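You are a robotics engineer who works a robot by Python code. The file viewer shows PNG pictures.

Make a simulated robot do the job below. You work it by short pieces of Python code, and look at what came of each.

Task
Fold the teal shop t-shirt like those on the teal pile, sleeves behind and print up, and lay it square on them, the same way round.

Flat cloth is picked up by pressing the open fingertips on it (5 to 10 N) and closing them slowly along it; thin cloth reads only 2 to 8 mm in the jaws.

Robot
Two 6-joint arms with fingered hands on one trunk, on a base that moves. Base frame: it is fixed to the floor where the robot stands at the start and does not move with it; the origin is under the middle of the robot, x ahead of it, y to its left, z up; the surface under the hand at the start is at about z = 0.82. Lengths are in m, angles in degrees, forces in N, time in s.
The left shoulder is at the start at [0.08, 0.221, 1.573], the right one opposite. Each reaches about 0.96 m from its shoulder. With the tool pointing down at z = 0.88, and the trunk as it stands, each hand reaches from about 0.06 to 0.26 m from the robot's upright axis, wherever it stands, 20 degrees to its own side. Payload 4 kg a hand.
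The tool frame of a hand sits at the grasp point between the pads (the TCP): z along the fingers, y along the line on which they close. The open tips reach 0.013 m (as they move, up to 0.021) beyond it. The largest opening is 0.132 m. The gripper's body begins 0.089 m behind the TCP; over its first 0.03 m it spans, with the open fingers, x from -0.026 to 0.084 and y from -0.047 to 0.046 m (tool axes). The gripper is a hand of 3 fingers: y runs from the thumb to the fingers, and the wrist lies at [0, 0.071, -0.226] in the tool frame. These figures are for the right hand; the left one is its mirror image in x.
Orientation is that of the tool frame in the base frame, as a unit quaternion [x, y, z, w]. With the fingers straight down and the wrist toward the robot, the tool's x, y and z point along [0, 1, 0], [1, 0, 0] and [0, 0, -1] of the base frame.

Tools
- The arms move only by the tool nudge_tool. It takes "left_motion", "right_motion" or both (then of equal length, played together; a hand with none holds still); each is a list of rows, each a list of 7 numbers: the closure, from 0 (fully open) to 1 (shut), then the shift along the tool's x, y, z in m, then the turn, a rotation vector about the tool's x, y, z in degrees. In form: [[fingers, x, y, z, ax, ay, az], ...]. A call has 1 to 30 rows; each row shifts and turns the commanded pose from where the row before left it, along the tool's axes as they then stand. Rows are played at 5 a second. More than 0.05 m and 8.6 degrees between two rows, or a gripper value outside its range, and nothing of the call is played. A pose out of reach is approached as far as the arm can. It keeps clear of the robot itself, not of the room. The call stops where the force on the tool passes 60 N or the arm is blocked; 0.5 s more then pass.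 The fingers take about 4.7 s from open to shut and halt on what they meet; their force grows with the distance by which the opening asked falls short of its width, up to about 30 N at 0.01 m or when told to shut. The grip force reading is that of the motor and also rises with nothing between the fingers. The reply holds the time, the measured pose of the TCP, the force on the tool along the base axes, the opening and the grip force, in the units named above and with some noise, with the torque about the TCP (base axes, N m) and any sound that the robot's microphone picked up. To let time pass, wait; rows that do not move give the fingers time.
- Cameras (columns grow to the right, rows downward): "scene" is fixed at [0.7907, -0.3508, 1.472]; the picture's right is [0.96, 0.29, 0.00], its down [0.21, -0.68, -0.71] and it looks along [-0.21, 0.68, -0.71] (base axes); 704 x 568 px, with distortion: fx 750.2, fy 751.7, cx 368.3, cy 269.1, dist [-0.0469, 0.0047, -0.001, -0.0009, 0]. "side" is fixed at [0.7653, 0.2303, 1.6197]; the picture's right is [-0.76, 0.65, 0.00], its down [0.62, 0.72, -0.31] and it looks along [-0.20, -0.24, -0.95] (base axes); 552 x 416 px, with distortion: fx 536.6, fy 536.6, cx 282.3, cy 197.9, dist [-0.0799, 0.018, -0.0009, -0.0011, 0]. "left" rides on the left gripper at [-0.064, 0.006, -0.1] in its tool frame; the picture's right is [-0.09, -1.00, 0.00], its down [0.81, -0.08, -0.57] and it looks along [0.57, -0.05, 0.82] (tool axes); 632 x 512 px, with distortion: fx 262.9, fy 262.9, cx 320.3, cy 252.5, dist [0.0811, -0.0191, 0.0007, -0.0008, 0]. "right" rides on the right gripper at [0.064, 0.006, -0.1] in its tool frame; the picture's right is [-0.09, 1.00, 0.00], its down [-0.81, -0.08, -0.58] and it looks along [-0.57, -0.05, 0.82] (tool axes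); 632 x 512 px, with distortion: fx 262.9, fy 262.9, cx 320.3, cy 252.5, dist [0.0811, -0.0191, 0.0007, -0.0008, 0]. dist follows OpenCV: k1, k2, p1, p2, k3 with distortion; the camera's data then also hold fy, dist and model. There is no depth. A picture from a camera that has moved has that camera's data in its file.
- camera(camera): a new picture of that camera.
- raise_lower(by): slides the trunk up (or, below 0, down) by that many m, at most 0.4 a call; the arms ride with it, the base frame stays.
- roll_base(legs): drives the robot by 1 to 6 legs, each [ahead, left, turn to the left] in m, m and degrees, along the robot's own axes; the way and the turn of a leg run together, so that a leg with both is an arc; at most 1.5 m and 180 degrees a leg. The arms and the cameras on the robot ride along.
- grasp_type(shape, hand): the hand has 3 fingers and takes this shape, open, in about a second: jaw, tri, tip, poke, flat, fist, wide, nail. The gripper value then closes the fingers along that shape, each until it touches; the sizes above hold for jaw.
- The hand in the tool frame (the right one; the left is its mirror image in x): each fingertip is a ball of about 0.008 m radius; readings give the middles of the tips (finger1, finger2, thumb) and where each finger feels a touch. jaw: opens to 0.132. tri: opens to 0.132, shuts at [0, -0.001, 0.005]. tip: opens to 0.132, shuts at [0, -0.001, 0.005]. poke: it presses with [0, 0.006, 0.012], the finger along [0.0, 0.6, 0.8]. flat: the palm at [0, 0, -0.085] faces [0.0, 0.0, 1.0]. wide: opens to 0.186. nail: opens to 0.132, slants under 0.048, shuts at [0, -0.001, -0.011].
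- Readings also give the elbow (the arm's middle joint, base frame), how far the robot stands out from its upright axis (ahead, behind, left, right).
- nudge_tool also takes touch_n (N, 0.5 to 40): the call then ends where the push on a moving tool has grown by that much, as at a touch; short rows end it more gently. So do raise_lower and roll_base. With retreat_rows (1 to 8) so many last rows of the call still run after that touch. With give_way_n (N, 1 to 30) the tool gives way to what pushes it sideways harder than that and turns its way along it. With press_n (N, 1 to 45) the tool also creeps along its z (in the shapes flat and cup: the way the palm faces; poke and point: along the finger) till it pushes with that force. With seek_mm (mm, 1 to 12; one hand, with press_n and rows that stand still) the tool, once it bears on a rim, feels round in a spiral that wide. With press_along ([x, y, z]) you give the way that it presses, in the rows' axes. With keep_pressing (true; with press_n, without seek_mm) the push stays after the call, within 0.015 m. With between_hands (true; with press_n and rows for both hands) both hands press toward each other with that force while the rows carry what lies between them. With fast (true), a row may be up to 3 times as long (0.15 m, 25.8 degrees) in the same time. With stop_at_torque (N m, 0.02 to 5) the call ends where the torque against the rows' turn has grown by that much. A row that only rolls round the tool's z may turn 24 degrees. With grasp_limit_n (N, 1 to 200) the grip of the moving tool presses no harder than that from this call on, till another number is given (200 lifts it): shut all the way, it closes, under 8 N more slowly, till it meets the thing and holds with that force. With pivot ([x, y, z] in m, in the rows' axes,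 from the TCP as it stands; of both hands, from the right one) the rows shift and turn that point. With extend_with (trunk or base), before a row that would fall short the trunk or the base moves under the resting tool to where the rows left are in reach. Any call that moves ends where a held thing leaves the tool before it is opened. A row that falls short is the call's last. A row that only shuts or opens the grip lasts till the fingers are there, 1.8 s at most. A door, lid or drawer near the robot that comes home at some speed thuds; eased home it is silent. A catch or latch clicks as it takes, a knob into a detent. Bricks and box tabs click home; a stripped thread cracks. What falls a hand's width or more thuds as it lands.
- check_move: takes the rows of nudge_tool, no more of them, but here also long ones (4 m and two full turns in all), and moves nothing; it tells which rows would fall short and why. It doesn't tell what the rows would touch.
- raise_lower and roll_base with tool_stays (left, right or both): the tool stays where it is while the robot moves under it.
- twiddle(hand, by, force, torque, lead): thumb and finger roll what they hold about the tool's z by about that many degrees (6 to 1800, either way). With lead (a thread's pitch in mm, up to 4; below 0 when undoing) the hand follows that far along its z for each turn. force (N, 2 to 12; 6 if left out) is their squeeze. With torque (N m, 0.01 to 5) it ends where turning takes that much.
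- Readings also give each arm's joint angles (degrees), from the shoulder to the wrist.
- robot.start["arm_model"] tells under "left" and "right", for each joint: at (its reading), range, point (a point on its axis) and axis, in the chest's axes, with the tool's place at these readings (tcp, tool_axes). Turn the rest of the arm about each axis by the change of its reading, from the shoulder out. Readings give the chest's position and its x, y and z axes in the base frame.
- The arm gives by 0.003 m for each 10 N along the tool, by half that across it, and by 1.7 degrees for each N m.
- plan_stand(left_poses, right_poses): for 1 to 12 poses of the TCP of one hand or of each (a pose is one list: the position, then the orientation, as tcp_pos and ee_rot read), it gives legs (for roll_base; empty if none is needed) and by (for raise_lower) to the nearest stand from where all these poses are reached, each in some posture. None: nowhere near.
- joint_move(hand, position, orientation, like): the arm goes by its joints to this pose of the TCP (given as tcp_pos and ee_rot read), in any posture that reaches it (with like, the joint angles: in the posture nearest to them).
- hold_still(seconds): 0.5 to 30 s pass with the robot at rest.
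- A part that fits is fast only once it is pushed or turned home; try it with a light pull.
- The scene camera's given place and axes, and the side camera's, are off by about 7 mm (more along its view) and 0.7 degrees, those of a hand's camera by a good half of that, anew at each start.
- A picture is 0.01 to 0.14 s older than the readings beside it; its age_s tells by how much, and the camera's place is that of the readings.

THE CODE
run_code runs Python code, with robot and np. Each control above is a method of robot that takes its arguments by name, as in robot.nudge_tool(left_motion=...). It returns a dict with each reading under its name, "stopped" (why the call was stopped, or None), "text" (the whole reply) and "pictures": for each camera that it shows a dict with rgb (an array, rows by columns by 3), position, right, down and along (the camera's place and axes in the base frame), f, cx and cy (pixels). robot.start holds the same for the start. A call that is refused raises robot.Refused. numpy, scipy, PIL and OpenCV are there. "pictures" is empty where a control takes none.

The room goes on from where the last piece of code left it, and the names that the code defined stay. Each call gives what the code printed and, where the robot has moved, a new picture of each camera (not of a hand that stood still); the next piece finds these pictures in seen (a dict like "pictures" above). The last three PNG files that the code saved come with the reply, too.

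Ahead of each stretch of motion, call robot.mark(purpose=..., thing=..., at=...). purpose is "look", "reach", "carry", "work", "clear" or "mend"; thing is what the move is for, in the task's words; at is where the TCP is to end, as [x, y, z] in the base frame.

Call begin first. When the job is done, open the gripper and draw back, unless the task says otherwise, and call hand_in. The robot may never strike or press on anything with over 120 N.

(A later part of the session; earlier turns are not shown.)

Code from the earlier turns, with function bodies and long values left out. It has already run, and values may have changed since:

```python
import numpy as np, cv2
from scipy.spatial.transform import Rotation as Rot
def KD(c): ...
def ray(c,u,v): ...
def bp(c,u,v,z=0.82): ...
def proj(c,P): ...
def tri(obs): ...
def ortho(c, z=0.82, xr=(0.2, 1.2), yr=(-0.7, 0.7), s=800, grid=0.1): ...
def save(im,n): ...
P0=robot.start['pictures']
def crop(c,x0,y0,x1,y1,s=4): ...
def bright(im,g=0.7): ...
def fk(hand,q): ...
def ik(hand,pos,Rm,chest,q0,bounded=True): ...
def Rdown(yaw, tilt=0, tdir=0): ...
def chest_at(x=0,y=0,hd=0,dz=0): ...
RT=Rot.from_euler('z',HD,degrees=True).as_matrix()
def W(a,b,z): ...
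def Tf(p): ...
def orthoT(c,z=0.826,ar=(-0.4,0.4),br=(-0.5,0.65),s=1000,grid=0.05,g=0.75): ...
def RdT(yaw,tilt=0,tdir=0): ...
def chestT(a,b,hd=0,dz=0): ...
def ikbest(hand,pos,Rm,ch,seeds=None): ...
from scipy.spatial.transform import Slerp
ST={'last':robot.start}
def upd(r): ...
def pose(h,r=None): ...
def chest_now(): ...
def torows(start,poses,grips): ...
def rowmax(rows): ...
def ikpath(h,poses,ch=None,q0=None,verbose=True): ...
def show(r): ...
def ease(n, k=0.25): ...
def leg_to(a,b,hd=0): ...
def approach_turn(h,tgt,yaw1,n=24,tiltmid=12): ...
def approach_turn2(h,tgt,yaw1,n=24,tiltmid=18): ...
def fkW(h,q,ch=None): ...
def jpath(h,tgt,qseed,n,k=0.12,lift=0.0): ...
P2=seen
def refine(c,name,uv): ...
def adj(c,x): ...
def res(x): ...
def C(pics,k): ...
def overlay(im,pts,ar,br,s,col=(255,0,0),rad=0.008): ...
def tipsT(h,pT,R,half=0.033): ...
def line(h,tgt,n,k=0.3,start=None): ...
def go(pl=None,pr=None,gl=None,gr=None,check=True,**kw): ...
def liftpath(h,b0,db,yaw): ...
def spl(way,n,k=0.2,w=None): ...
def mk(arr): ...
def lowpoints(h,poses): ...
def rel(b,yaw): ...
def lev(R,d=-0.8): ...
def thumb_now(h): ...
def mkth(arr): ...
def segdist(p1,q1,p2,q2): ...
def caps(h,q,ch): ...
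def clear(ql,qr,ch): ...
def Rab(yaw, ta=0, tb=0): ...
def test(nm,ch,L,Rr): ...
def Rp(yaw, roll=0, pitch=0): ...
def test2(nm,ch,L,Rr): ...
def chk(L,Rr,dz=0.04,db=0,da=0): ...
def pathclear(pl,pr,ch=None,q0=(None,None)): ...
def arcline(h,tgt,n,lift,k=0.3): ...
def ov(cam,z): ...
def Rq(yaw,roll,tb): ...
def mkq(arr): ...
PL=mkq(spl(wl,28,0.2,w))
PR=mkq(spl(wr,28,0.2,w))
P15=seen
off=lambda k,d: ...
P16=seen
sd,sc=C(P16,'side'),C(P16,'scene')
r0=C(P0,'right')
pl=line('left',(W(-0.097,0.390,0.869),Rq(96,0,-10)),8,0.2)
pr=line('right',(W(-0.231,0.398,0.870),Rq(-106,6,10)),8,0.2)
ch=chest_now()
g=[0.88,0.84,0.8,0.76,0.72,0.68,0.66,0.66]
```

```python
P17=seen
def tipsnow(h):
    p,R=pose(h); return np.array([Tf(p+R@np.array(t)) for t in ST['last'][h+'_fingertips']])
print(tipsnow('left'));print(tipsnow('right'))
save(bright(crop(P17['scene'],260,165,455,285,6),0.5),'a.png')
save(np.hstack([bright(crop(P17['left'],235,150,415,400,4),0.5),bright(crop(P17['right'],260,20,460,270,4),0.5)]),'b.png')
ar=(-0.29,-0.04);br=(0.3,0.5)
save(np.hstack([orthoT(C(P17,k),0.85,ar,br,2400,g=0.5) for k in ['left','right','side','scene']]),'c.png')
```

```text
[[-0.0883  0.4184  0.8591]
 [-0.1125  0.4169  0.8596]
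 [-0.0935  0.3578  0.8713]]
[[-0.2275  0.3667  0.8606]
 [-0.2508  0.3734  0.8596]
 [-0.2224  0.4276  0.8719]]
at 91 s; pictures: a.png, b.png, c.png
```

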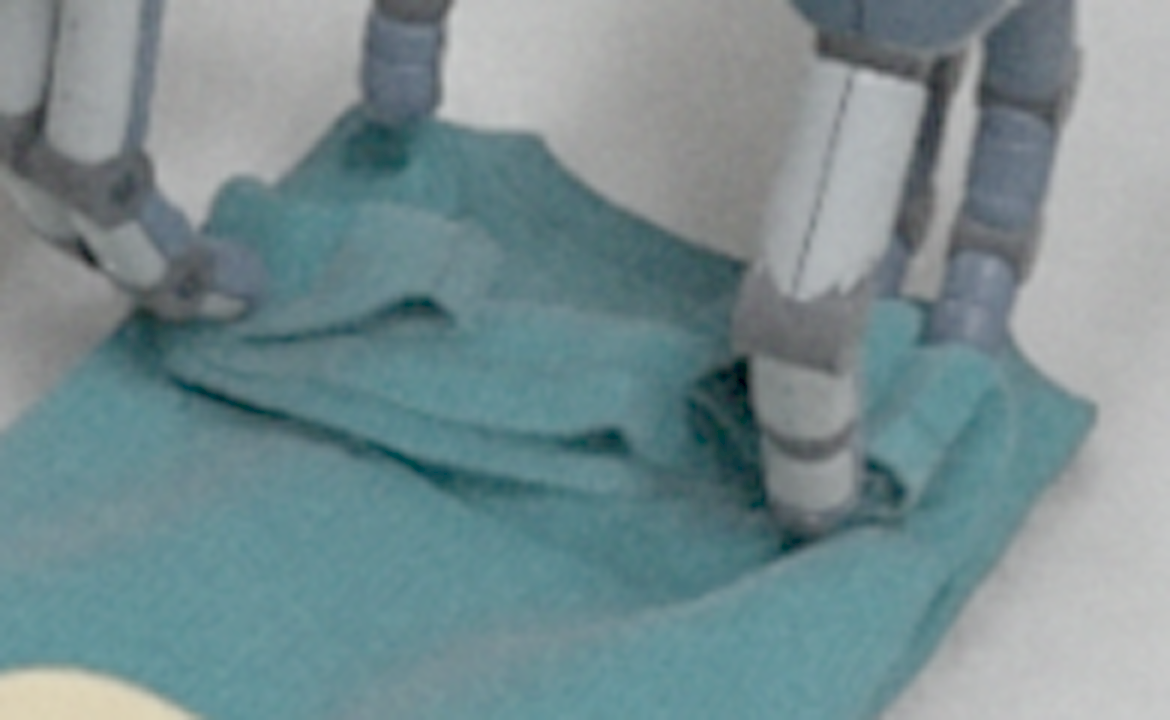

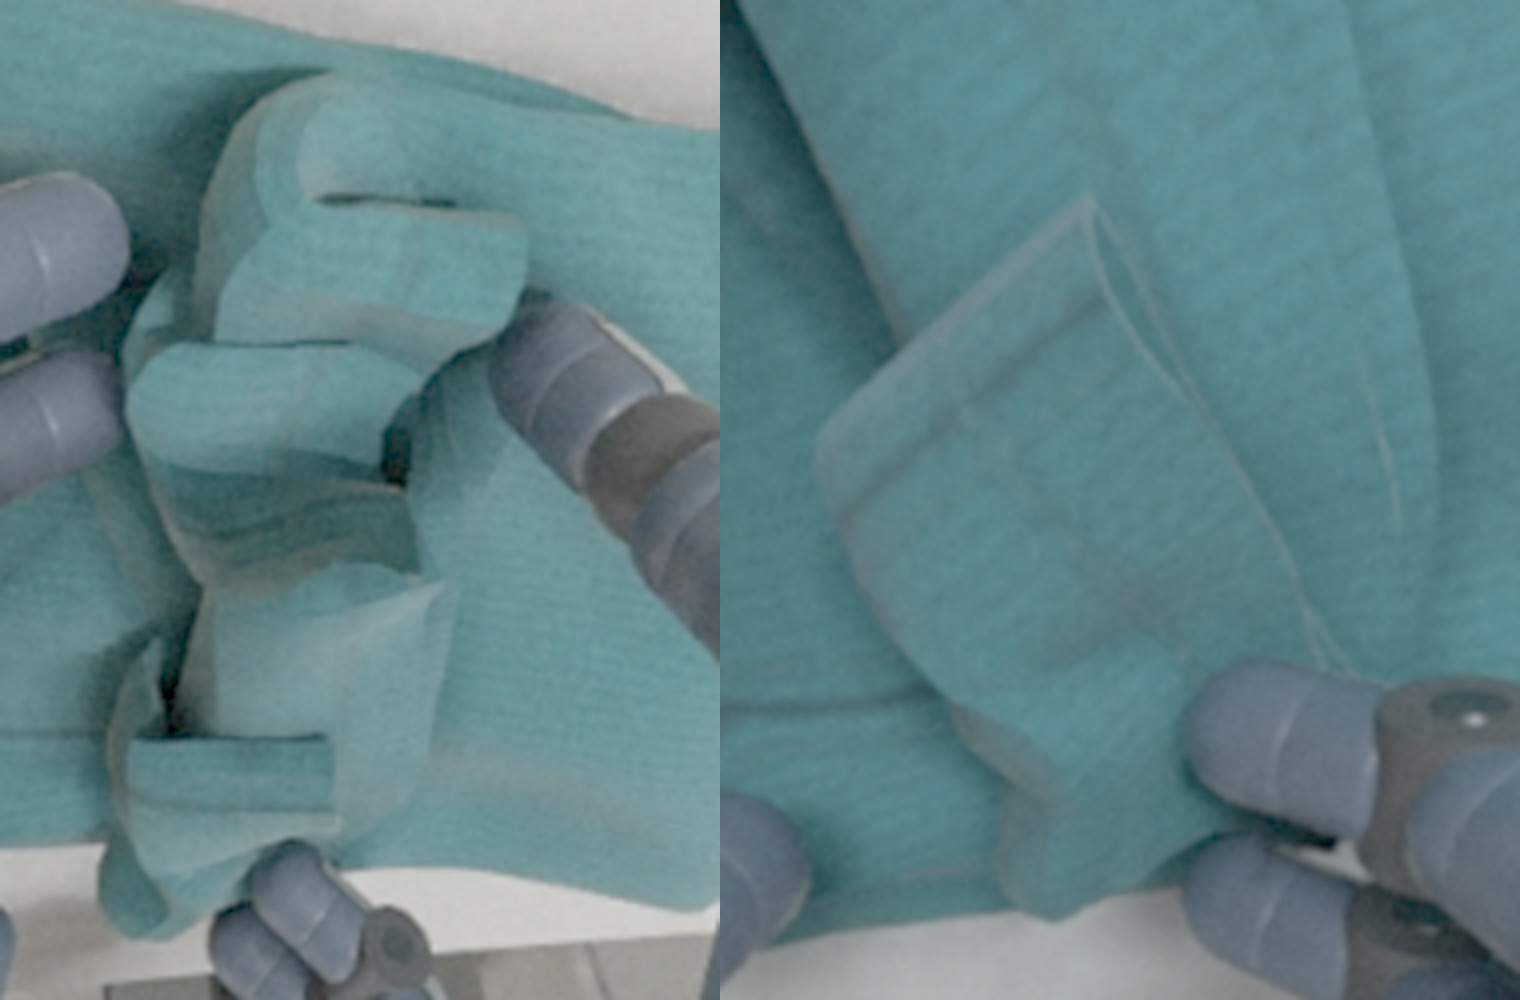

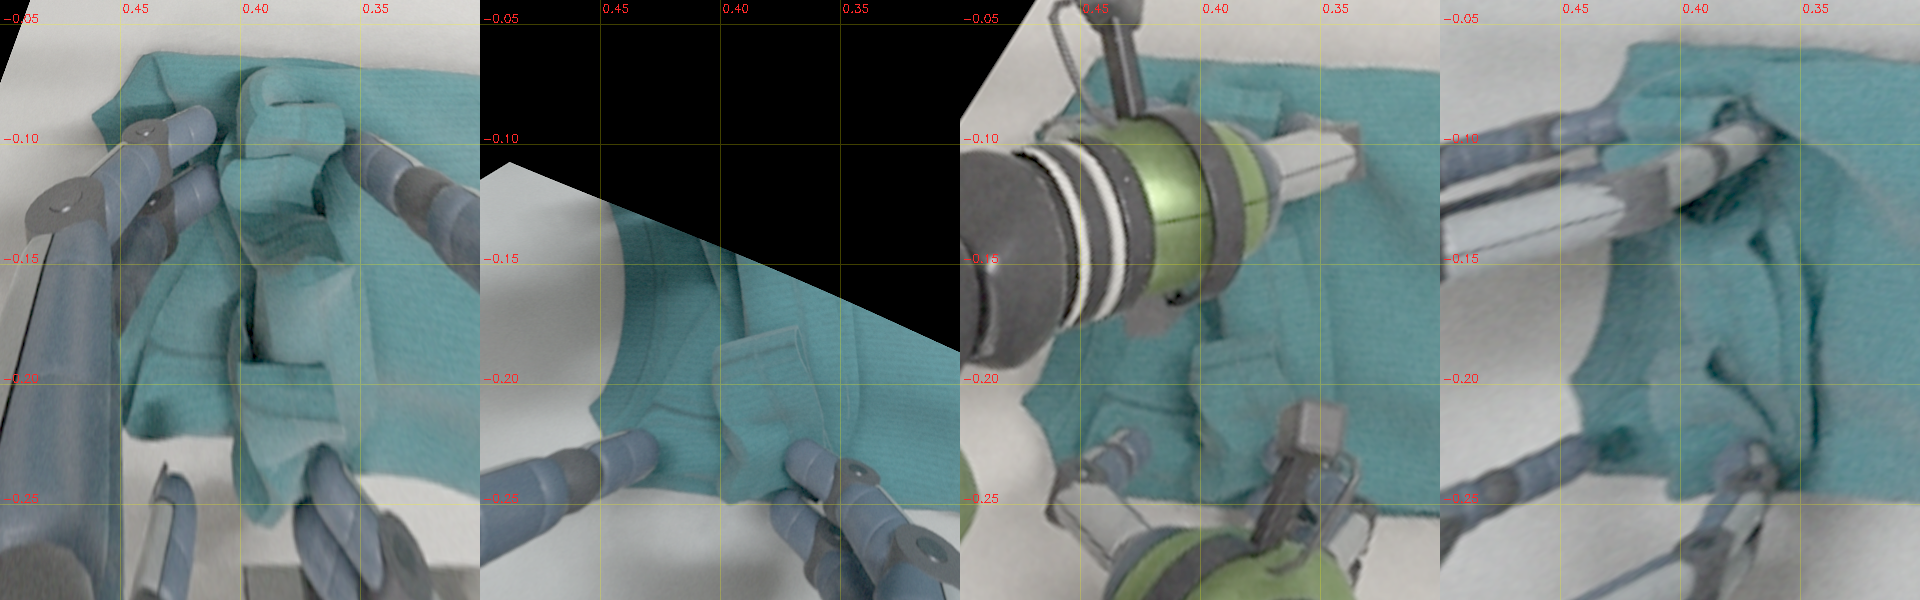

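```python
robot.mark(purpose='work',thing='teal t-shirt: smooth the hem flat',at=[float(x) for x in W(-0.094,0.47,0.862)])
wl=[(-0.0971,0.389,0.8698,96,0,-10),(-0.099,0.396,0.861,96,0,-5),(-0.098,0.425,0.860,96,0,-5),(-0.096,0.450,0.858,96,0,-5),(-0.095,0.470,0.858,96,0,-5)]
wr=[(-0.2312,0.398,0.8704,-106,6,10),(-0.226,0.404,0.868,-104,5,14),(-0.222,0.430,0.866,-104,5,14),(-0.220,0.453,0.864,-104,5,14),(-0.219,0.472,0.863,-104,5,14)]
w=[2,2.7,2.4,2]
pl=mkq(spl(wl,14,0.15,w)); pr=mkq(spl(wr,14,0.15,w))
pathclear(pl,pr)
r=go(pl,pr,0.66,0.66)
print(tipsnow('left'));print(tipsnow('right'))
```

```text
left err max 0.0 at 0 qmin [   3.   17.    0.   82.   46. -103.   95.] qmax [ 12.  20.   0.  86.  50. -98. 102.] dqmax [1. 0. 0. 1. 2. 1. 1.]
right err max 0.0 at 0 qmin [-45.   8.   0.  86.  26. -63. 139.] qmax [-39.  16.   0.  99.  31. -55. 144.] dqmax [1. 1. 0. 1. 3. 1. 2.]
   least clearance (np.float64(0.018), 'palm', 'cam') row 3 wall 0.437
t 94.5 stopped None
  left T [-0.0949  0.4697  0.8578] z-axis [-0.   -0.09 -1.  ] yaw 95.9 F [-0.4, 1.8, -0.6] w 0.0447 g 0.1 q [12.0, 18.9, 0.0, 83.8, 46.5, -103.5, 95.1]
     tips [[-0.012, 0.0298, 0.0052], [0.0123, 0.0307, 0.0051], [-0.0005, -0.0312, 0.0041]]
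  right T [-0.2189  0.4716  0.8632] z-axis [ 0.08  0.22 -0.97] yaw -104.5 F [-0.5, 0.2, -0.6] w 0.045 g 0.1 q [-45.4, 15.3, 0.0, 87.1, 27.8, -55.7, 143.7]
     tips [[0.012, 0.0302, 0.0055], [-0.0123, 0.0305, 0.0051], [-0.0001, -0.0307, 0.0036]]
  base [-0.6715  0.2317] 0.10000000000000142 chest z 1.3824
[[-0.086   0.5     0.8498]
 [-0.1102  0.4984  0.8501]
 [-0.0912  0.4385  0.8565]]
[[-0.2142  0.4413  0.8511]
 [-0.2378  0.4472  0.8508]
 [-0.2112  0.5013  0.8669]]
at 95 s; pictures: scene, right, left, side
```

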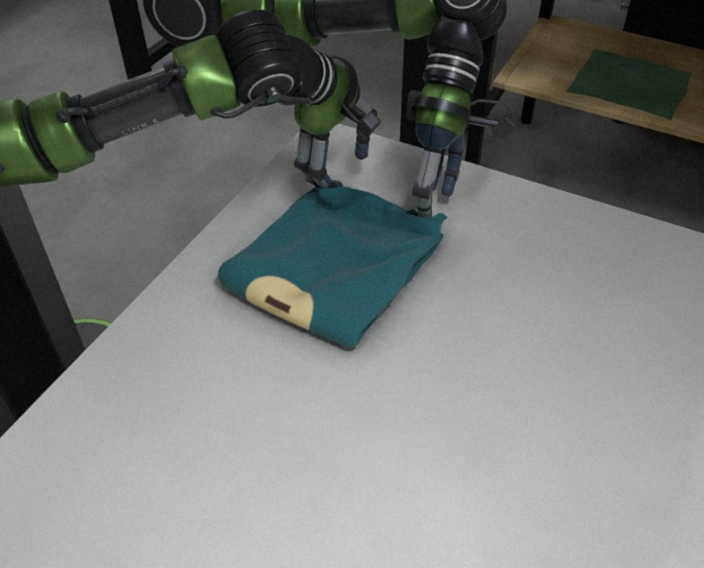

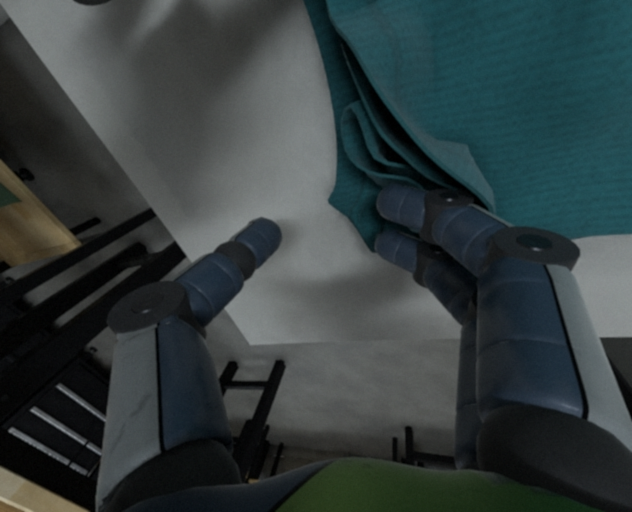

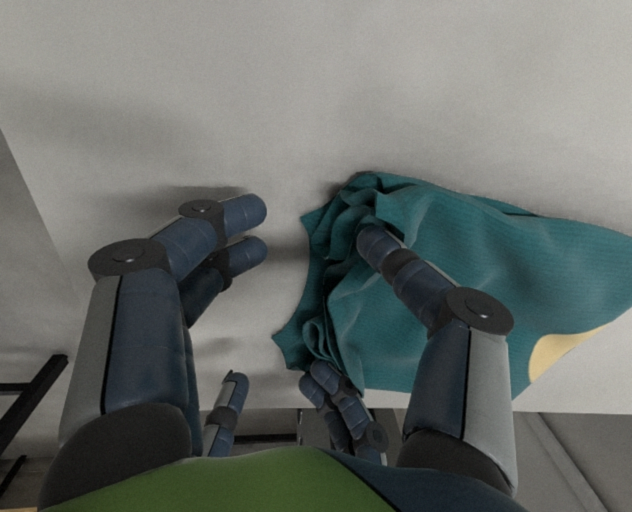

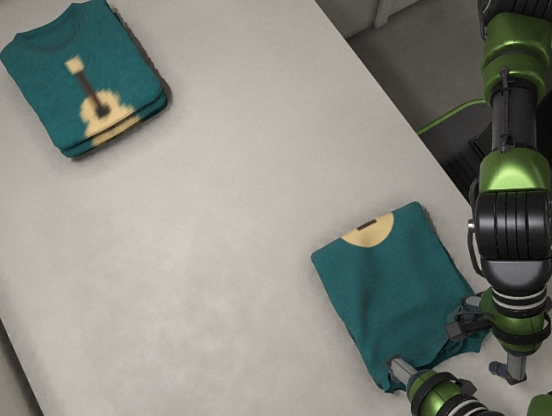

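```python
P18=seen
save(bright(crop(P18['scene'],205,165,455,365,5),0.55),'a.png')
save(np.hstack([bright(crop(P18['left'],260,155,460,405,4),0.5),bright(crop(P18['right'],300,20,520,270,4),0.5)]),'b.png')
save(np.hstack([orthoT(C(P18,'side'),0.838,(-0.31,-0.02),(0.18,0.52),2400,g=0.6),orthoT(C(P18,'scene'),0.834,(-0.31,-0.02),(0.18,0.52),2400,g=0.6)]),'c.png')
```

```text
at 95 s; pictures: a.png, b.png, c.png
```

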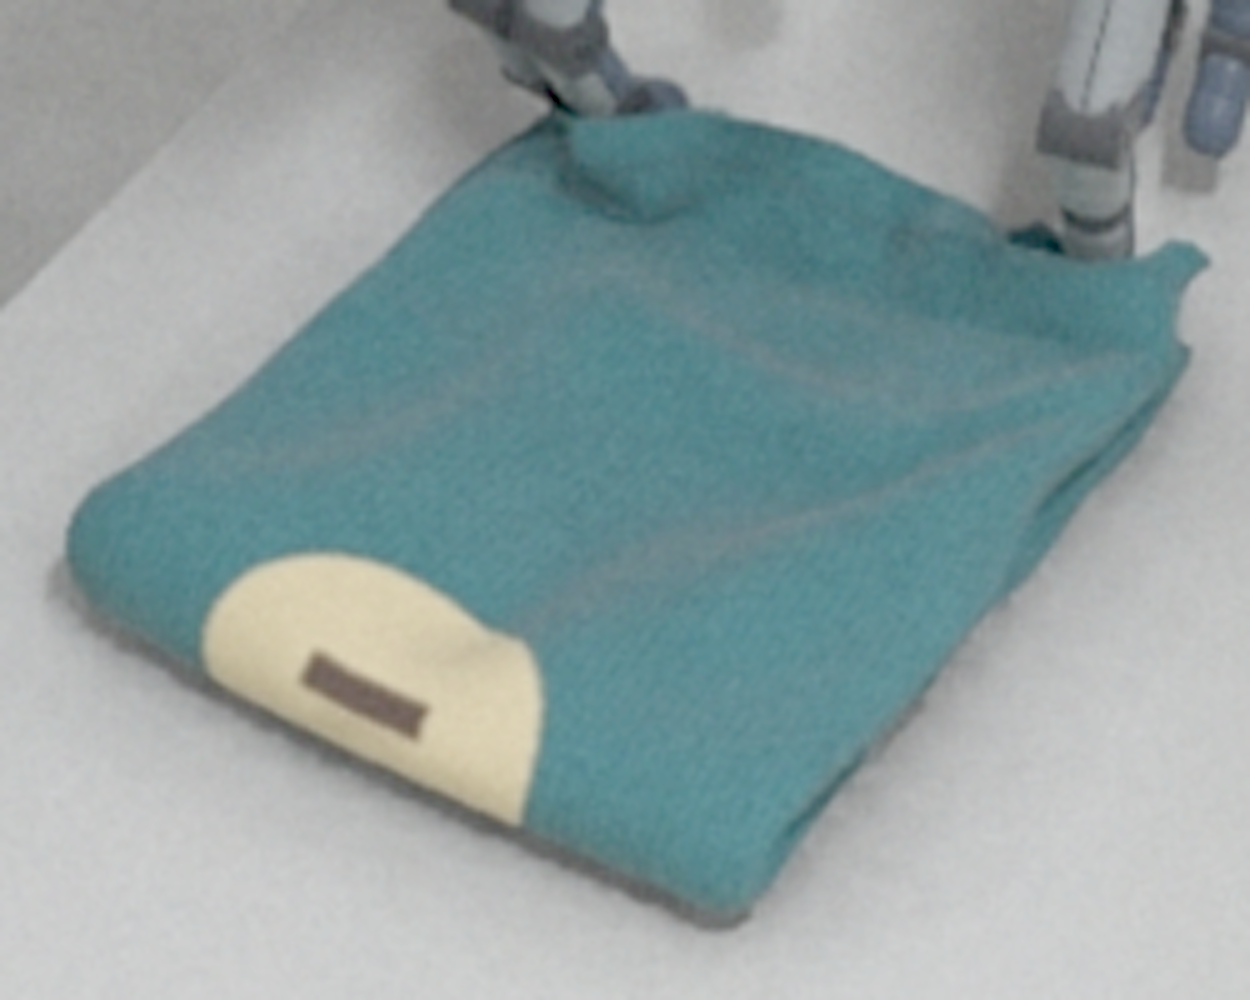

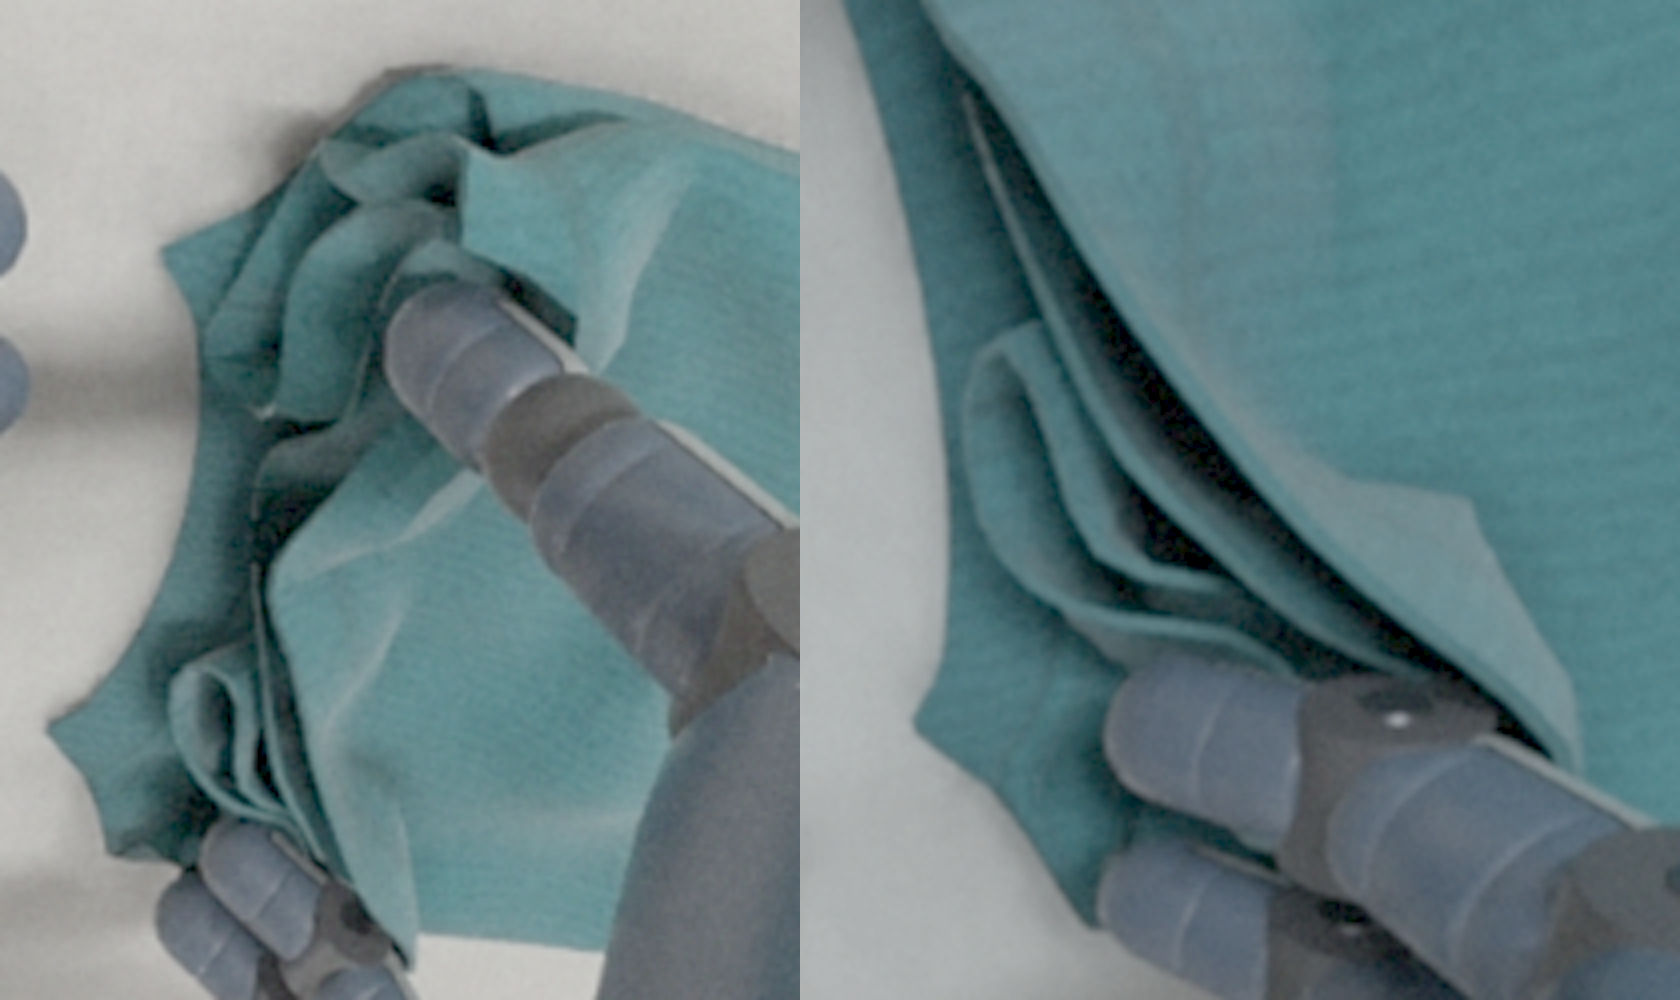

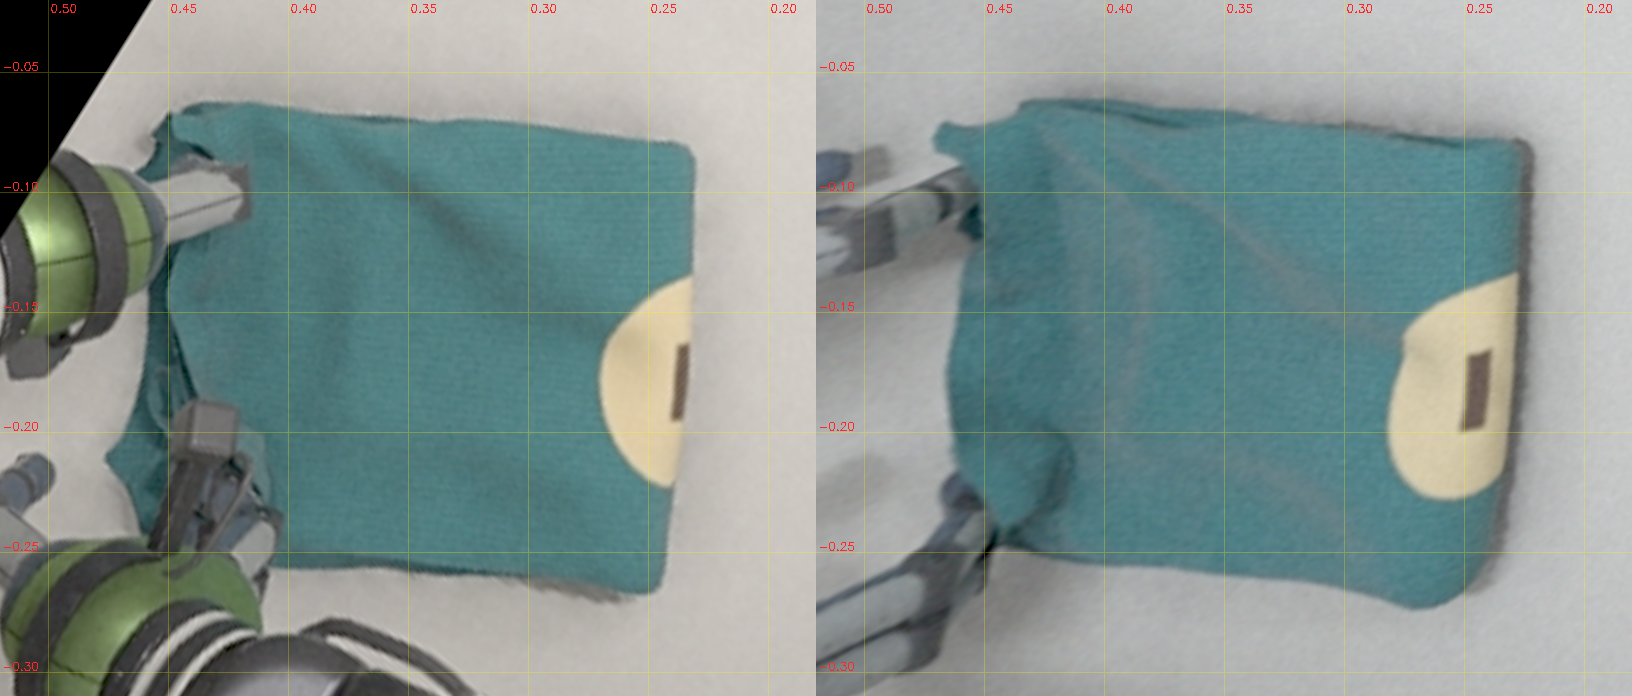

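```python
sd=C(P18,'side')
for uv in [(347,38),(360,33),(375,27),(378,27),(388,21),(400,12),(418,1)]: print(uv,Tf(bp(sd,*uv,0.0)))
lf=C(P2,'left'); print('table right edge',Tf(bp(lf,242,421,0.82)),Tf(bp(lf,405,407,0.82)))
ch=chest_now()
GL=np.array([-0.104,0.246]); GR=np.array([-0.243,0.256])
test2('grasp',ch,((*GL,0.84),Rq(90,2,11)),((*GR,0.84),Rq(-100,6,9)))
test2('closed',ch,((*GL,0.84),Rq(90,2,21)),((*GR,0.84),Rq(-100,6,19)))
def Rz(yaw,ta,tb): return Rab(yaw,ta,tb)
for bb in (-0.11,-0.13):
  for dz in (-0.19,):
    ch2=chestT(-0.668,bb,0,dz); print('base',bb,dz)
    for nm,b,z,tl_,tr_ in [('over',-0.35,1.125,(92,22,-18),(-98,26,-14)),('mid',-0.22,1.0,(92,18,-24),(-98,22,-22)),('down',-0.115,0.90,(92,20,-28),(-98,24,-26))]:
        test2(nm,ch2,((0.152,b,z),Rz(*tl_)),((0.013,b-0.007,z),Rz(*tr_)))
```

```text
(347, 38) [-0.7412 -0.4848  0.    ]
(360, 33) [-0.7926 -0.4784  0.    ]
(375, 27) [-0.8533 -0.4717  0.    ]
(378, 27) [-0.8625 -0.4662  0.    ]
(388, 21) [-0.9084 -0.4687  0.    ]
(400, 12) [-0.9689 -0.4782  0.    ]
(418, 1) [-1.0549 -0.4839  0.    ]
table right edge [-0.3261 -0.4664  0.82  ] [ 0.2415 -0.4751  0.82  ]
grasp          [-20.  24.  75.  28. -90. 113.] 0 [-24.  -5. 109.  38. -72. 122.] 0 (np.float64(0.02), 'palm', 'cam', 'wall', np.float64(0.438)) zL [-0.03  0.19 -0.98] zR [ 0.1   0.14 -0.99]
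closed         [-24.  27.  71.  18. -91. 117.] 0 [-19.  -7. 108.  51. -70. 114.] 0 (np.float64(0.02), 'palm', 'cam', 'wall', np.float64(0.434)) zL [-0.03  0.36 -0.93] zR [ 0.1   0.31 -0.95]
base -0.11 -0.19
over           [-27.  77.  12.  54. -50.  89.] 14 [   5.   35.  106.   31. -110.  102.] 0 (np.float64(0.007), 'palm', 'cam', 'wall', np.float64(0.047)) zL [ 0.37 -0.3  -0.88] zR [ 0.43 -0.23 -0.87]
mid            [-15.  67.  12.  69. -59.  72.] 7 [-13.  28.  94.  12. -93. 107.] 0 (np.float64(0.009), 'palm', 'cam', 'wall', np.float64(0.092)) zL [ 0.3  -0.4  -0.87] zR [ 0.37 -0.37 -0.86]
down           [ -6.  58.  12.  78. -62.  55.] 20 [-26.  28.  75.   2. -72. 114.] 0 (np.float64(-0.005), 'palm', 'cam', 'wall', np.float64(0.092)) zL [ 0.33 -0.46 -0.83] zR [ 0.39 -0.43 -0.82]
base -0.13 -0.19
over           [-25.  78.  12.  55. -52.  88.] 7 [   3.   34.  106.   29. -109.  103.] 0 (np.float64(0.012), 'palm', 'cam', 'wall', np.float64(0.047)) zL [ 0.37 -0.3  -0.88] zR [ 0.43 -0.23 -0.87]
mid            [-13.  67.  12.  69. -61.  71.] 3 [-16.  28.  93.  11. -92. 108.] 0 (np.float64(0.012), 'palm', 'cam', 'wall', np.float64(0.072)) zL [ 0.3  -0.4  -0.87] zR [ 0.37 -0.37 -0.86]
down           [ -4.  58.  12.  77. -64.  55.] 19 [-28.  30.  72.   1. -71. 116.] 0 (np.float64(-0.004), 'palm', 'cam', 'wall', np.float64(0.072)) zL [ 0.33 -0.46 -0.83] zR [ 0.39 -0.43 -0.82]
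at 95 s; pictures: none, as the robot has not moved
```

```python
def Rw(yaw,ta,tb):
    # lean toward +a about the b axis first, then toward +b about the a axis
    return RT@Rot.from_rotvec([np.radians(tb),0,0]).as_matrix()@Rot.from_rotvec([0,-np.radians(ta),0]).as_matrix()@Rdown(yaw)
print((RT.T@Rw(90,20,-10))[:,2])
for dz in (-0.22,-0.25,-0.28):
    ch2=chestT(-0.662,-0.14,0,dz); print('dz',dz)
    for nm,b,z,tl_,tr_ in [('over',-0.345,1.12,(96,18,-22),(-104,27,-12)),('mid',-0.22,1.0,(96,17,-24),(-104,25,-18)),('down',-0.115,0.90,(96,18,-26),(-104,26,-22))]:
        test2(nm,ch2,((0.152,b,z),Rw(*tl_)),((0.013,b-0.007,z),Rw(*tr_)))
print('grasp')
for dz in (-0.19,-0.25):
    ch=chestT(-0.6715,0.2317,0,dz)
    test2('grasp',ch,((*GL,0.84),Rw(93,8,11)),((*GR,0.84),Rw(-102,16,9)))
    test2('closed',ch,((*GL,0.84),Rw(93,8,21)),((*GR,0.84),Rw(-102,16,19)))
    test2('half up',ch,((-0.03,0.18,1.0),Rw(94,12,0)),((-0.169,0.185,1.0),Rw(-103,22,3)))
    test2('up',ch,((0.14,0.06,1.13),Rw(96,18,-20)),((0.001,0.055,1.13),Rw(-104,27,-12)))
```

```text
[ 0.342  -0.1632 -0.9254]
dz -0.22
over           [-23.  74.  23.  54. -56. 103.] 0 [   2.   35.  109.   32. -109.  109.] 0 (np.float64(0.034), 'palm', 'cam', 'wall', np.float64(0.041)) zL [ 0.31 -0.36 -0.88] zR [ 0.45 -0.19 -0.87]
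mid            [-13.  57.  38.  62. -64.  94.] 0 [-15.  27. 100.  15. -92. 110.] 0 (np.float64(0.028), 'palm', 'cam', 'wall', np.float64(0.062)) zL [ 0.29 -0.39 -0.87] zR [ 0.42 -0.28 -0.86]
down           [ -3.  58.  16.  74. -64.  68.] 0 [-27.  27.  81.   5. -73. 116.] 0 (np.float64(0.026), 'palm', 'cam', 'wall', np.float64(0.062)) zL [ 0.31 -0.42 -0.85] zR [ 0.44 -0.34 -0.83]
dz -0.25
over           [-23.  75.  26.  52. -59. 106.] 0 [   2.   39.  109.   33. -112.  111.] 0 (np.float64(0.034), 'palm', 'cam', 'wall', np.float64(0.041)) zL [ 0.31 -0.36 -0.88] zR [ 0.45 -0.19 -0.87]
mid            [-13.  57.  43.  60. -66.  98.] 0 [-15.  29. 101.  15. -96. 111.] 0 (np.float64(0.028), 'palm', 'cam', 'wall', np.float64(0.062)) zL [ 0.29 -0.39 -0.87] zR [ 0.42 -0.28 -0.86]
down           [ -3.  52.  33.  69. -68.  80.] 0 [-27.  28.  84.   5. -77. 116.] 0 (np.float64(0.026), 'palm', 'cam', 'wall', np.float64(0.062)) zL [ 0.31 -0.42 -0.85] zR [ 0.44 -0.34 -0.83]
dz -0.28
over           [-23.  77.  27.  51. -60. 109.] 0 [   2.   42.  109.   33. -115.  113.] 0 (np.float64(0.034), 'palm', 'cam', 'wall', np.float64(0.041)) zL [ 0.31 -0.36 -0.88] zR [ 0.45 -0.19 -0.87]
mid            [-13.  57.  46.  58. -68. 102.] 0 [-15.  32. 103.  16. -99. 112.] 0 (np.float64(0.028), 'palm', 'cam', 'wall', np.float64(0.062)) zL [ 0.29 -0.39 -0.87] zR [ 0.42 -0.28 -0.86]
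down           [ -3.  51.  41.  67. -70.  86.] 0 [-27.  30.  87.   5. -81. 117.] 0 (np.float64(0.026), 'palm', 'cam', 'wall', np.float64(0.062)) zL [ 0.31 -0.42 -0.85] zR [ 0.44 -0.34 -0.83]
grasp
grasp          [-22.  17.  86.  24. -83. 112.] 0 [-28. -11. 113.  34. -59. 120.] 0 (np.float64(0.018), 'palm', 'cam', 'wall', np.float64(0.418)) zL [ 0.14  0.19 -0.97] zR [ 0.28  0.15 -0.95]
closed         [-26.  19.  82.  14. -86. 115.] 0 [-22. -13. 111.  50. -56. 110.] 0 (np.float64(0.019), 'palm', 'cam', 'wall', np.float64(0.415)) zL [ 0.14  0.35 -0.92] zR [ 0.28  0.31 -0.91]
half up        [-22.  32.  87.  31. -90. 120.] 0 [-16.   2. 128.  31. -87. 123.] 0 (np.float64(0.025), 'palm', 'cam', 'wall', np.float64(0.434)) zL [ 0.21 -0.   -0.98] zR [ 0.37  0.05 -0.93]
up             [-21.  67.  35.  50. -61. 106.] 0 [  -2.   33.  109.   29. -105.  110.] 0 (np.float64(0.031), 'palm', 'cam', 'wall', np.float64(0.434)) zL [ 0.31 -0.33 -0.89] zR [ 0.45 -0.19 -0.87]
grasp          [-22.  19.  93.  24. -92. 116.] 0 [-28.  -9. 121.  32. -68. 126.] 0 (np.float64(0.018), 'palm', 'cam', 'wall', np.float64(0.423)) zL [ 0.14  0.19 -0.97] zR [ 0.28  0.15 -0.95]
closed         [-26.  21.  90.  14. -95. 118.] 0 [-22. -12. 120.  45. -63. 119.] 0 (np.float64(0.019), 'palm', 'cam', 'wall', np.float64(0.418)) zL [ 0.14  0.35 -0.92] zR [ 0.28  0.31 -0.91]
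half up        [-22.  36.  91.  32. -96. 124.] 0 [-16.   8. 133.  31. -97. 129.] 0 (np.float64(0.025), 'palm', 'cam', 'wall', np.float64(0.434)) zL [ 0.21 -0.   -0.98] zR [ 0.37  0.05 -0.93]
up             [-21.  70.  38.  48. -66. 112.] 0 [  -2.   40.  110.   30. -112.  114.] 0 (np.float64(0.031), 'palm', 'cam', 'wall', np.float64(0.434)) zL [ 0.31 -0.33 -0.89] zR [ 0.45 -0.19 -0.87]
at 95 s; pictures: none, as the robot has not moved
```

```python
RL,RR=Rw(92,7,11),Rw(-101,14,7)
def tipsAt(h,pT,R,half=0.0305):
    return np.array([np.array(pT)+RT.T@R@np.array(t) for t in [(0.012,half,0.005),(-0.012,half,0.005),(0,-half-0.0005,0.004)]])
print(tipsAt('left',(*GL,0.838),RL)); print(tipsAt('right',(*GR,0.838),RR))
robot.mark(purpose='reach',thing='folded teal t-shirt (both corners of its fold)',at=[float(x) for x in W(*GL,0.838)])
def path_way(h,way,R1,n,k=0.2,r0=0.15):
    p0,R0=pose(h); pts=spl([Tf(p0)]+list(way),n,k); sl=Slerp([0,1],Rot.from_matrix([R0,R1]))
    s=np.clip((ease(n,k)-r0)/(1-r0),0,1)
    return [(W(*p),sl(x).as_matrix()) for p,x in zip(pts,s)]
pl=path_way('left',[(-0.095,0.477,0.882),(-0.096,0.455,0.91),(-0.10,0.35,0.925),(*GL,0.925)],RL,15)
pr=path_way('right',[(-0.220,0.479,0.887),(-0.224,0.458,0.912),(-0.235,0.355,0.925),(*GR,0.925)],RR,15)
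pathclear(pl,pr)
r=go(pl,pr,0.66,0.66)
r=upd(robot.raise_lower(by=-0.05)); show(r)
```

```text
[[-0.1164  0.2768  0.8373]
 [-0.0925  0.277   0.8403]
 [-0.1024  0.2163  0.8283]]
[[-0.236   0.2244  0.8307]
 [-0.2589  0.2297  0.8256]
 [-0.2363  0.2865  0.8393]]
left err max 0.0 at 14 qmin [ -22.   18.    0.   83.   24. -108.   95.] qmax [ 13.  21.   0.  97.  47. -96. 117.] dqmax [3. 1. 0. 3. 2. 2. 3.]
right err max 0.0 at 4 qmin [-46.  -6.   0.  86.  25. -76. 129.] qmax [-27.  17.   0. 124.  31. -56. 147.] dqmax [2. 2. 0. 5. 1. 3. 2.]
   least clearance (np.float64(0.013), 'fore', 'palm') row 4 wall 0.437
t 99.2 stopped None
  left T [-0.1034  0.2467  0.9235] z-axis [ 0.12  0.19 -0.97] yaw 92.4 F [0.5, 1.0, -1.1] w 0.0447 g 0.1 q [-21.8, 20.6, 0.0, 94.9, 24.0, -96.5, 117.7]
     tips [[-0.012, 0.0298, 0.0052], [0.0123, 0.0307, 0.0051], [-0.0005, -0.0312, 0.0041]]
  right T [-0.243   0.256   0.9244] z-axis [ 0.24  0.12 -0.96] yaw -101.0 F [-0.5, 0.6, 0.1] w 0.045 g 0.2 q [-27.7, -6.7, 0.0, 124.3, 30.2, -75.6, 129.0]
     tips [[0.012, 0.0302, 0.0055], [-0.0123, 0.0305, 0.0051], [-0.0001, -0.0307, 0.0036]]
  base [-0.6715  0.2317] 0.10000000000000142 chest z 1.3824
t 100.4 stopped None
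  left T [-0.1038  0.2466  0.8744] z-axis [ 0.12  0.2  -0.97] yaw 92.4 F [-0.1, 1.2, -0.6] w 0.0447 g 0.0 q [-21.9, 20.6, 0.0, 95.0, 24.0, -96.5, 117.8]
     tips [[-0.012, 0.0298, 0.0052], [0.0123, 0.0307, 0.0051], [-0.0005, -0.0312, 0.0041]]
  right T [-0.2436  0.2563  0.8748] z-axis [ 0.24  0.12 -0.96] yaw -101.0 F [-0.6, 0.6, 0.1] w 0.045 g 0.0 q [-27.8, -6.7, 0.0, 124.3, 30.2, -75.6, 129.1]
     tips [[0.012, 0.0302, 0.0055], [-0.0123, 0.0305, 0.0051], [-0.0001, -0.0307, 0.0036]]
  base [-0.6715  0.2317] 0.10000000000000142 chest z 1.3326
at 100 s; pictures: scene, right, left, side
```

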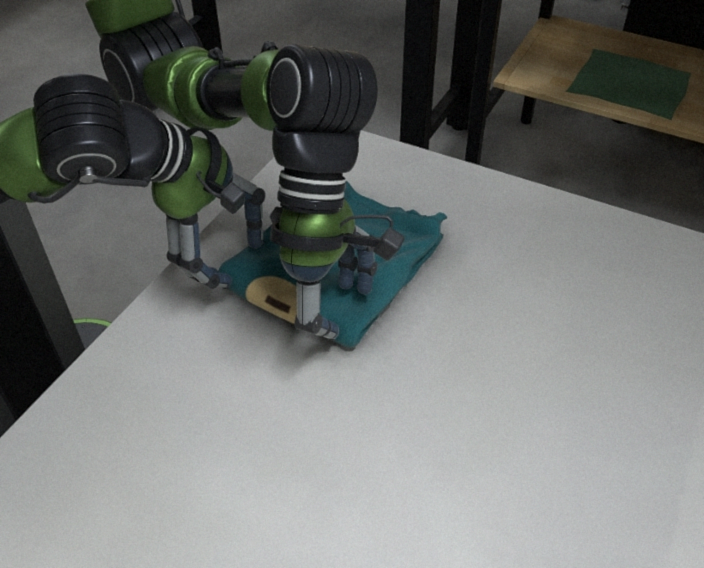

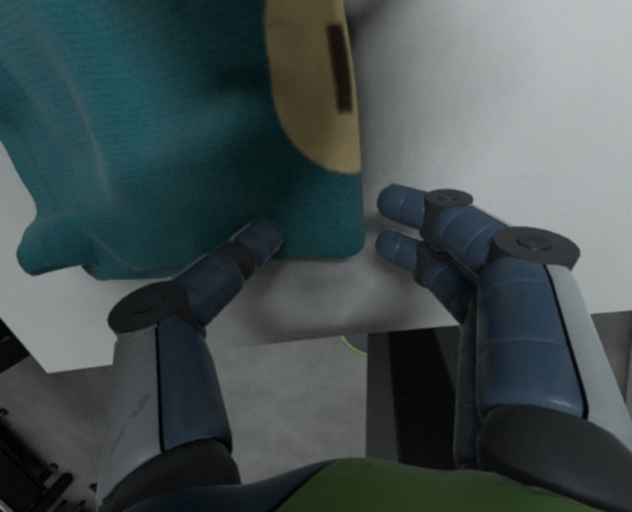

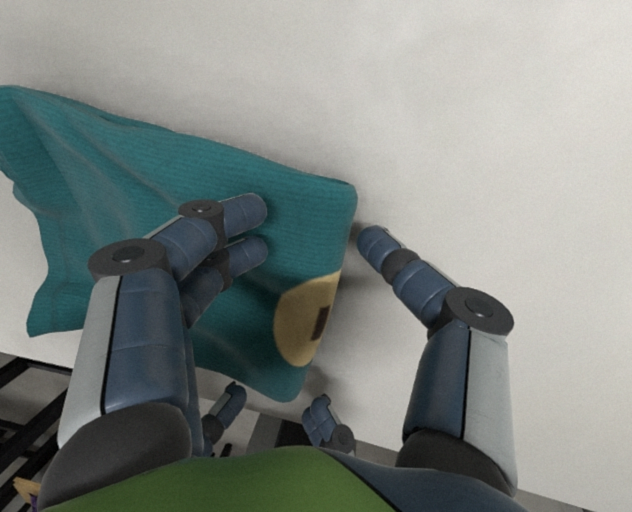

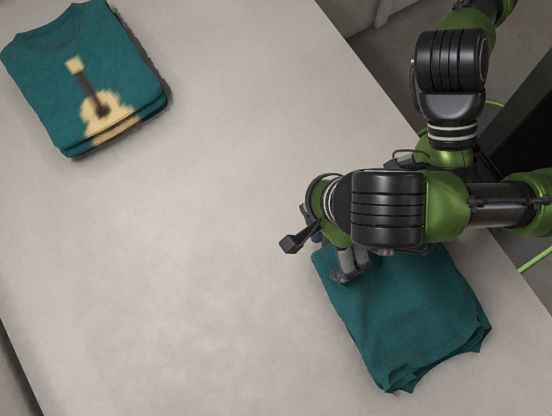

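```python
P19=seen
ar=(-0.30,-0.04);br=(0.18,0.36)
def ov(cam,z):
    im=orthoT(C(P19,cam),z,ar,br,2600,g=0.55)
    overlay(im,tipsAt('left',(*GL,0.838),RL),ar,br,2600); overlay(im,tipsAt('right',(*GR,0.838),RR),ar,br,2600); return im
save(np.hstack([ov('left',0.835),ov('right',0.838),ov('scene',0.833)]),'a.png')
save(orthoT(C(P19,'side'),0.838,(-0.31,-0.02),(0.18,0.52),2400,g=0.6),'b.png')
```

```text
at 100 s; pictures: a.png, b.png
```

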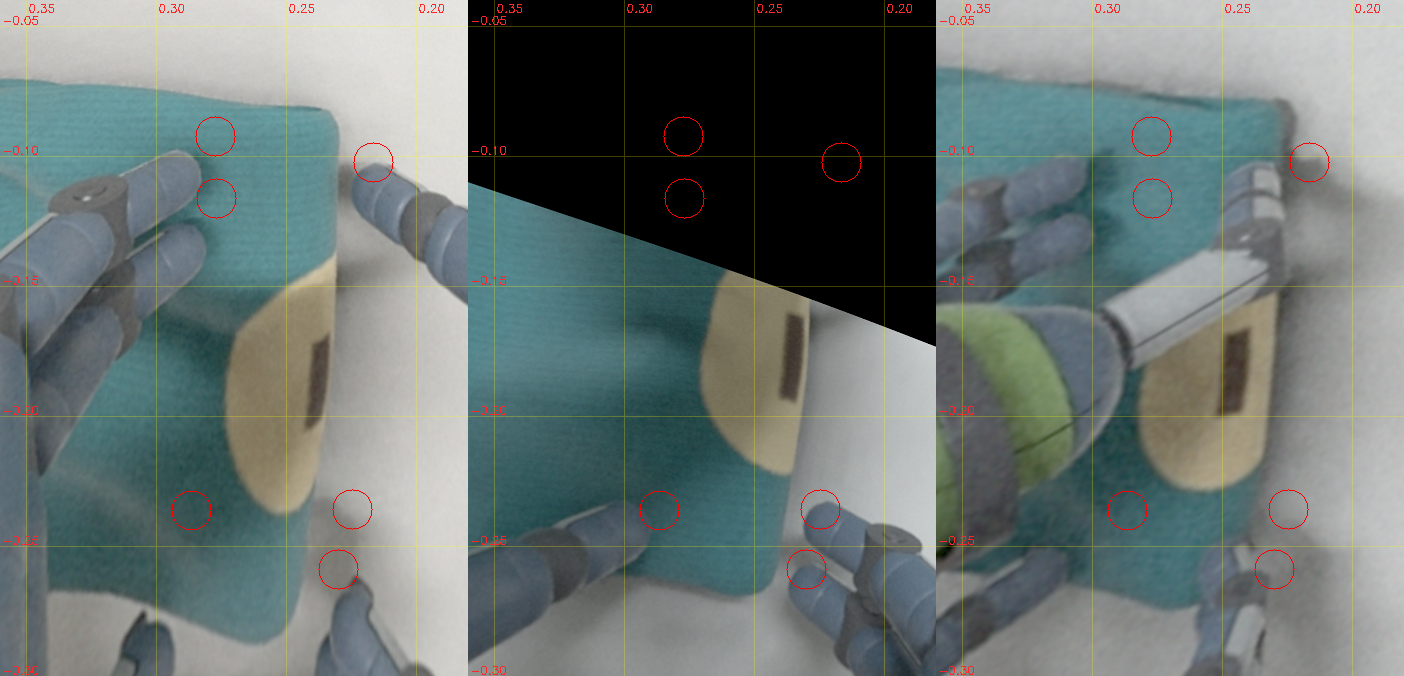

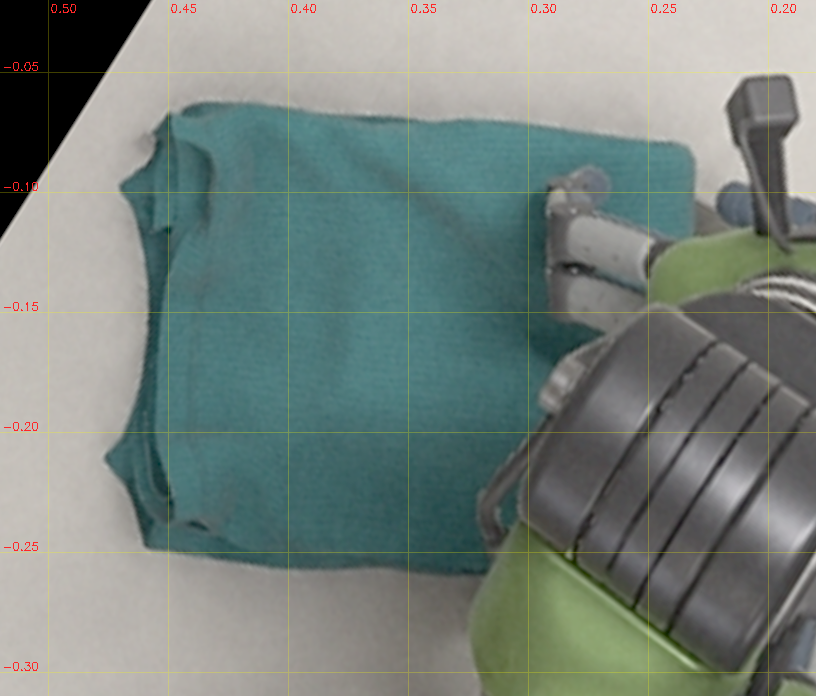

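```python
GL=np.array([-0.104,0.2455]); GR=np.array([-0.242,0.2535])
pl=line('left',(W(*GL,0.843),RL),5); pr=line('right',(W(*GR,0.846),RR),5)
r=go(pl,pr,0.66,0.66)
still=[[0.66,0,0,0,0,0,0]]*6
r=upd(robot.nudge_tool(left_motion=still,right_motion=still,press_n=5)); show(r)
print(tipsnow('left'));print(tipsnow('right'))
```

```text
t 102.0 stopped None
  left T [-0.104   0.245   0.8427] z-axis [ 0.12  0.19 -0.97] yaw 91.9 F [0.5, 1.2, -0.8] w 0.0447 g 0.0 q [-22.0, 19.3, 0.0, 91.4, 23.9, -92.3, 115.5]
     tips [[-0.012, 0.0298, 0.0052], [0.0123, 0.0307, 0.0051], [-0.0005, -0.0312, 0.0041]]
  right T [-0.2415  0.2532  0.8453] z-axis [ 0.24  0.12 -0.96] yaw -100.6 F [-0.5, 0.4, 0.2] w 0.045 g 0.0 q [-27.2, -8.0, 0.0, 120.5, 31.3, -71.9, 125.4]
     tips [[0.012, 0.0302, 0.0055], [-0.0123, 0.0305, 0.0051], [-0.0001, -0.0307, 0.0036]]
  base [-0.6715  0.2317] 0.10000000000000142 chest z 1.3327
t 103.4 stopped None
  left T [-0.1033  0.2453  0.8405] z-axis [ 0.12  0.18 -0.98] yaw 91.8 F [-0.8, 0.7, 6.0] w 0.0441 g 0.0 q [-21.6, 19.3, 0.0, 90.9, 24.6, -91.8, 114.9]
     tips [[-0.012, 0.0298, 0.0052], [0.0118, 0.0306, 0.0056], [-0.0005, -0.0312, 0.0041]]
  right T [-0.2409  0.2539  0.8418] z-axis [ 0.24  0.11 -0.96] yaw -100.6 F [-1.3, -1.0, 4.9] w 0.0456 g 0.1 q [-27.3, -7.8, 0.0, 119.6, 31.3, -71.4, 125.2]
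     tips [[0.012, 0.0302, 0.0055], [-0.0125, 0.0308, 0.0048], [-0.0001, -0.0307, 0.0036]]
  base [-0.6716  0.2317] 0.10000000000000142 chest z 1.3328
[[-0.0917  0.2757  0.8423]
 [-0.1153  0.2763  0.8391]
 [-0.1014  0.2154  0.8309]]
[[-0.2336  0.2227  0.8342]
 [-0.2572  0.2273  0.8295]
 [-0.2345  0.2841  0.8433]]
at 104 s; pictures: scene, right, left, side
```

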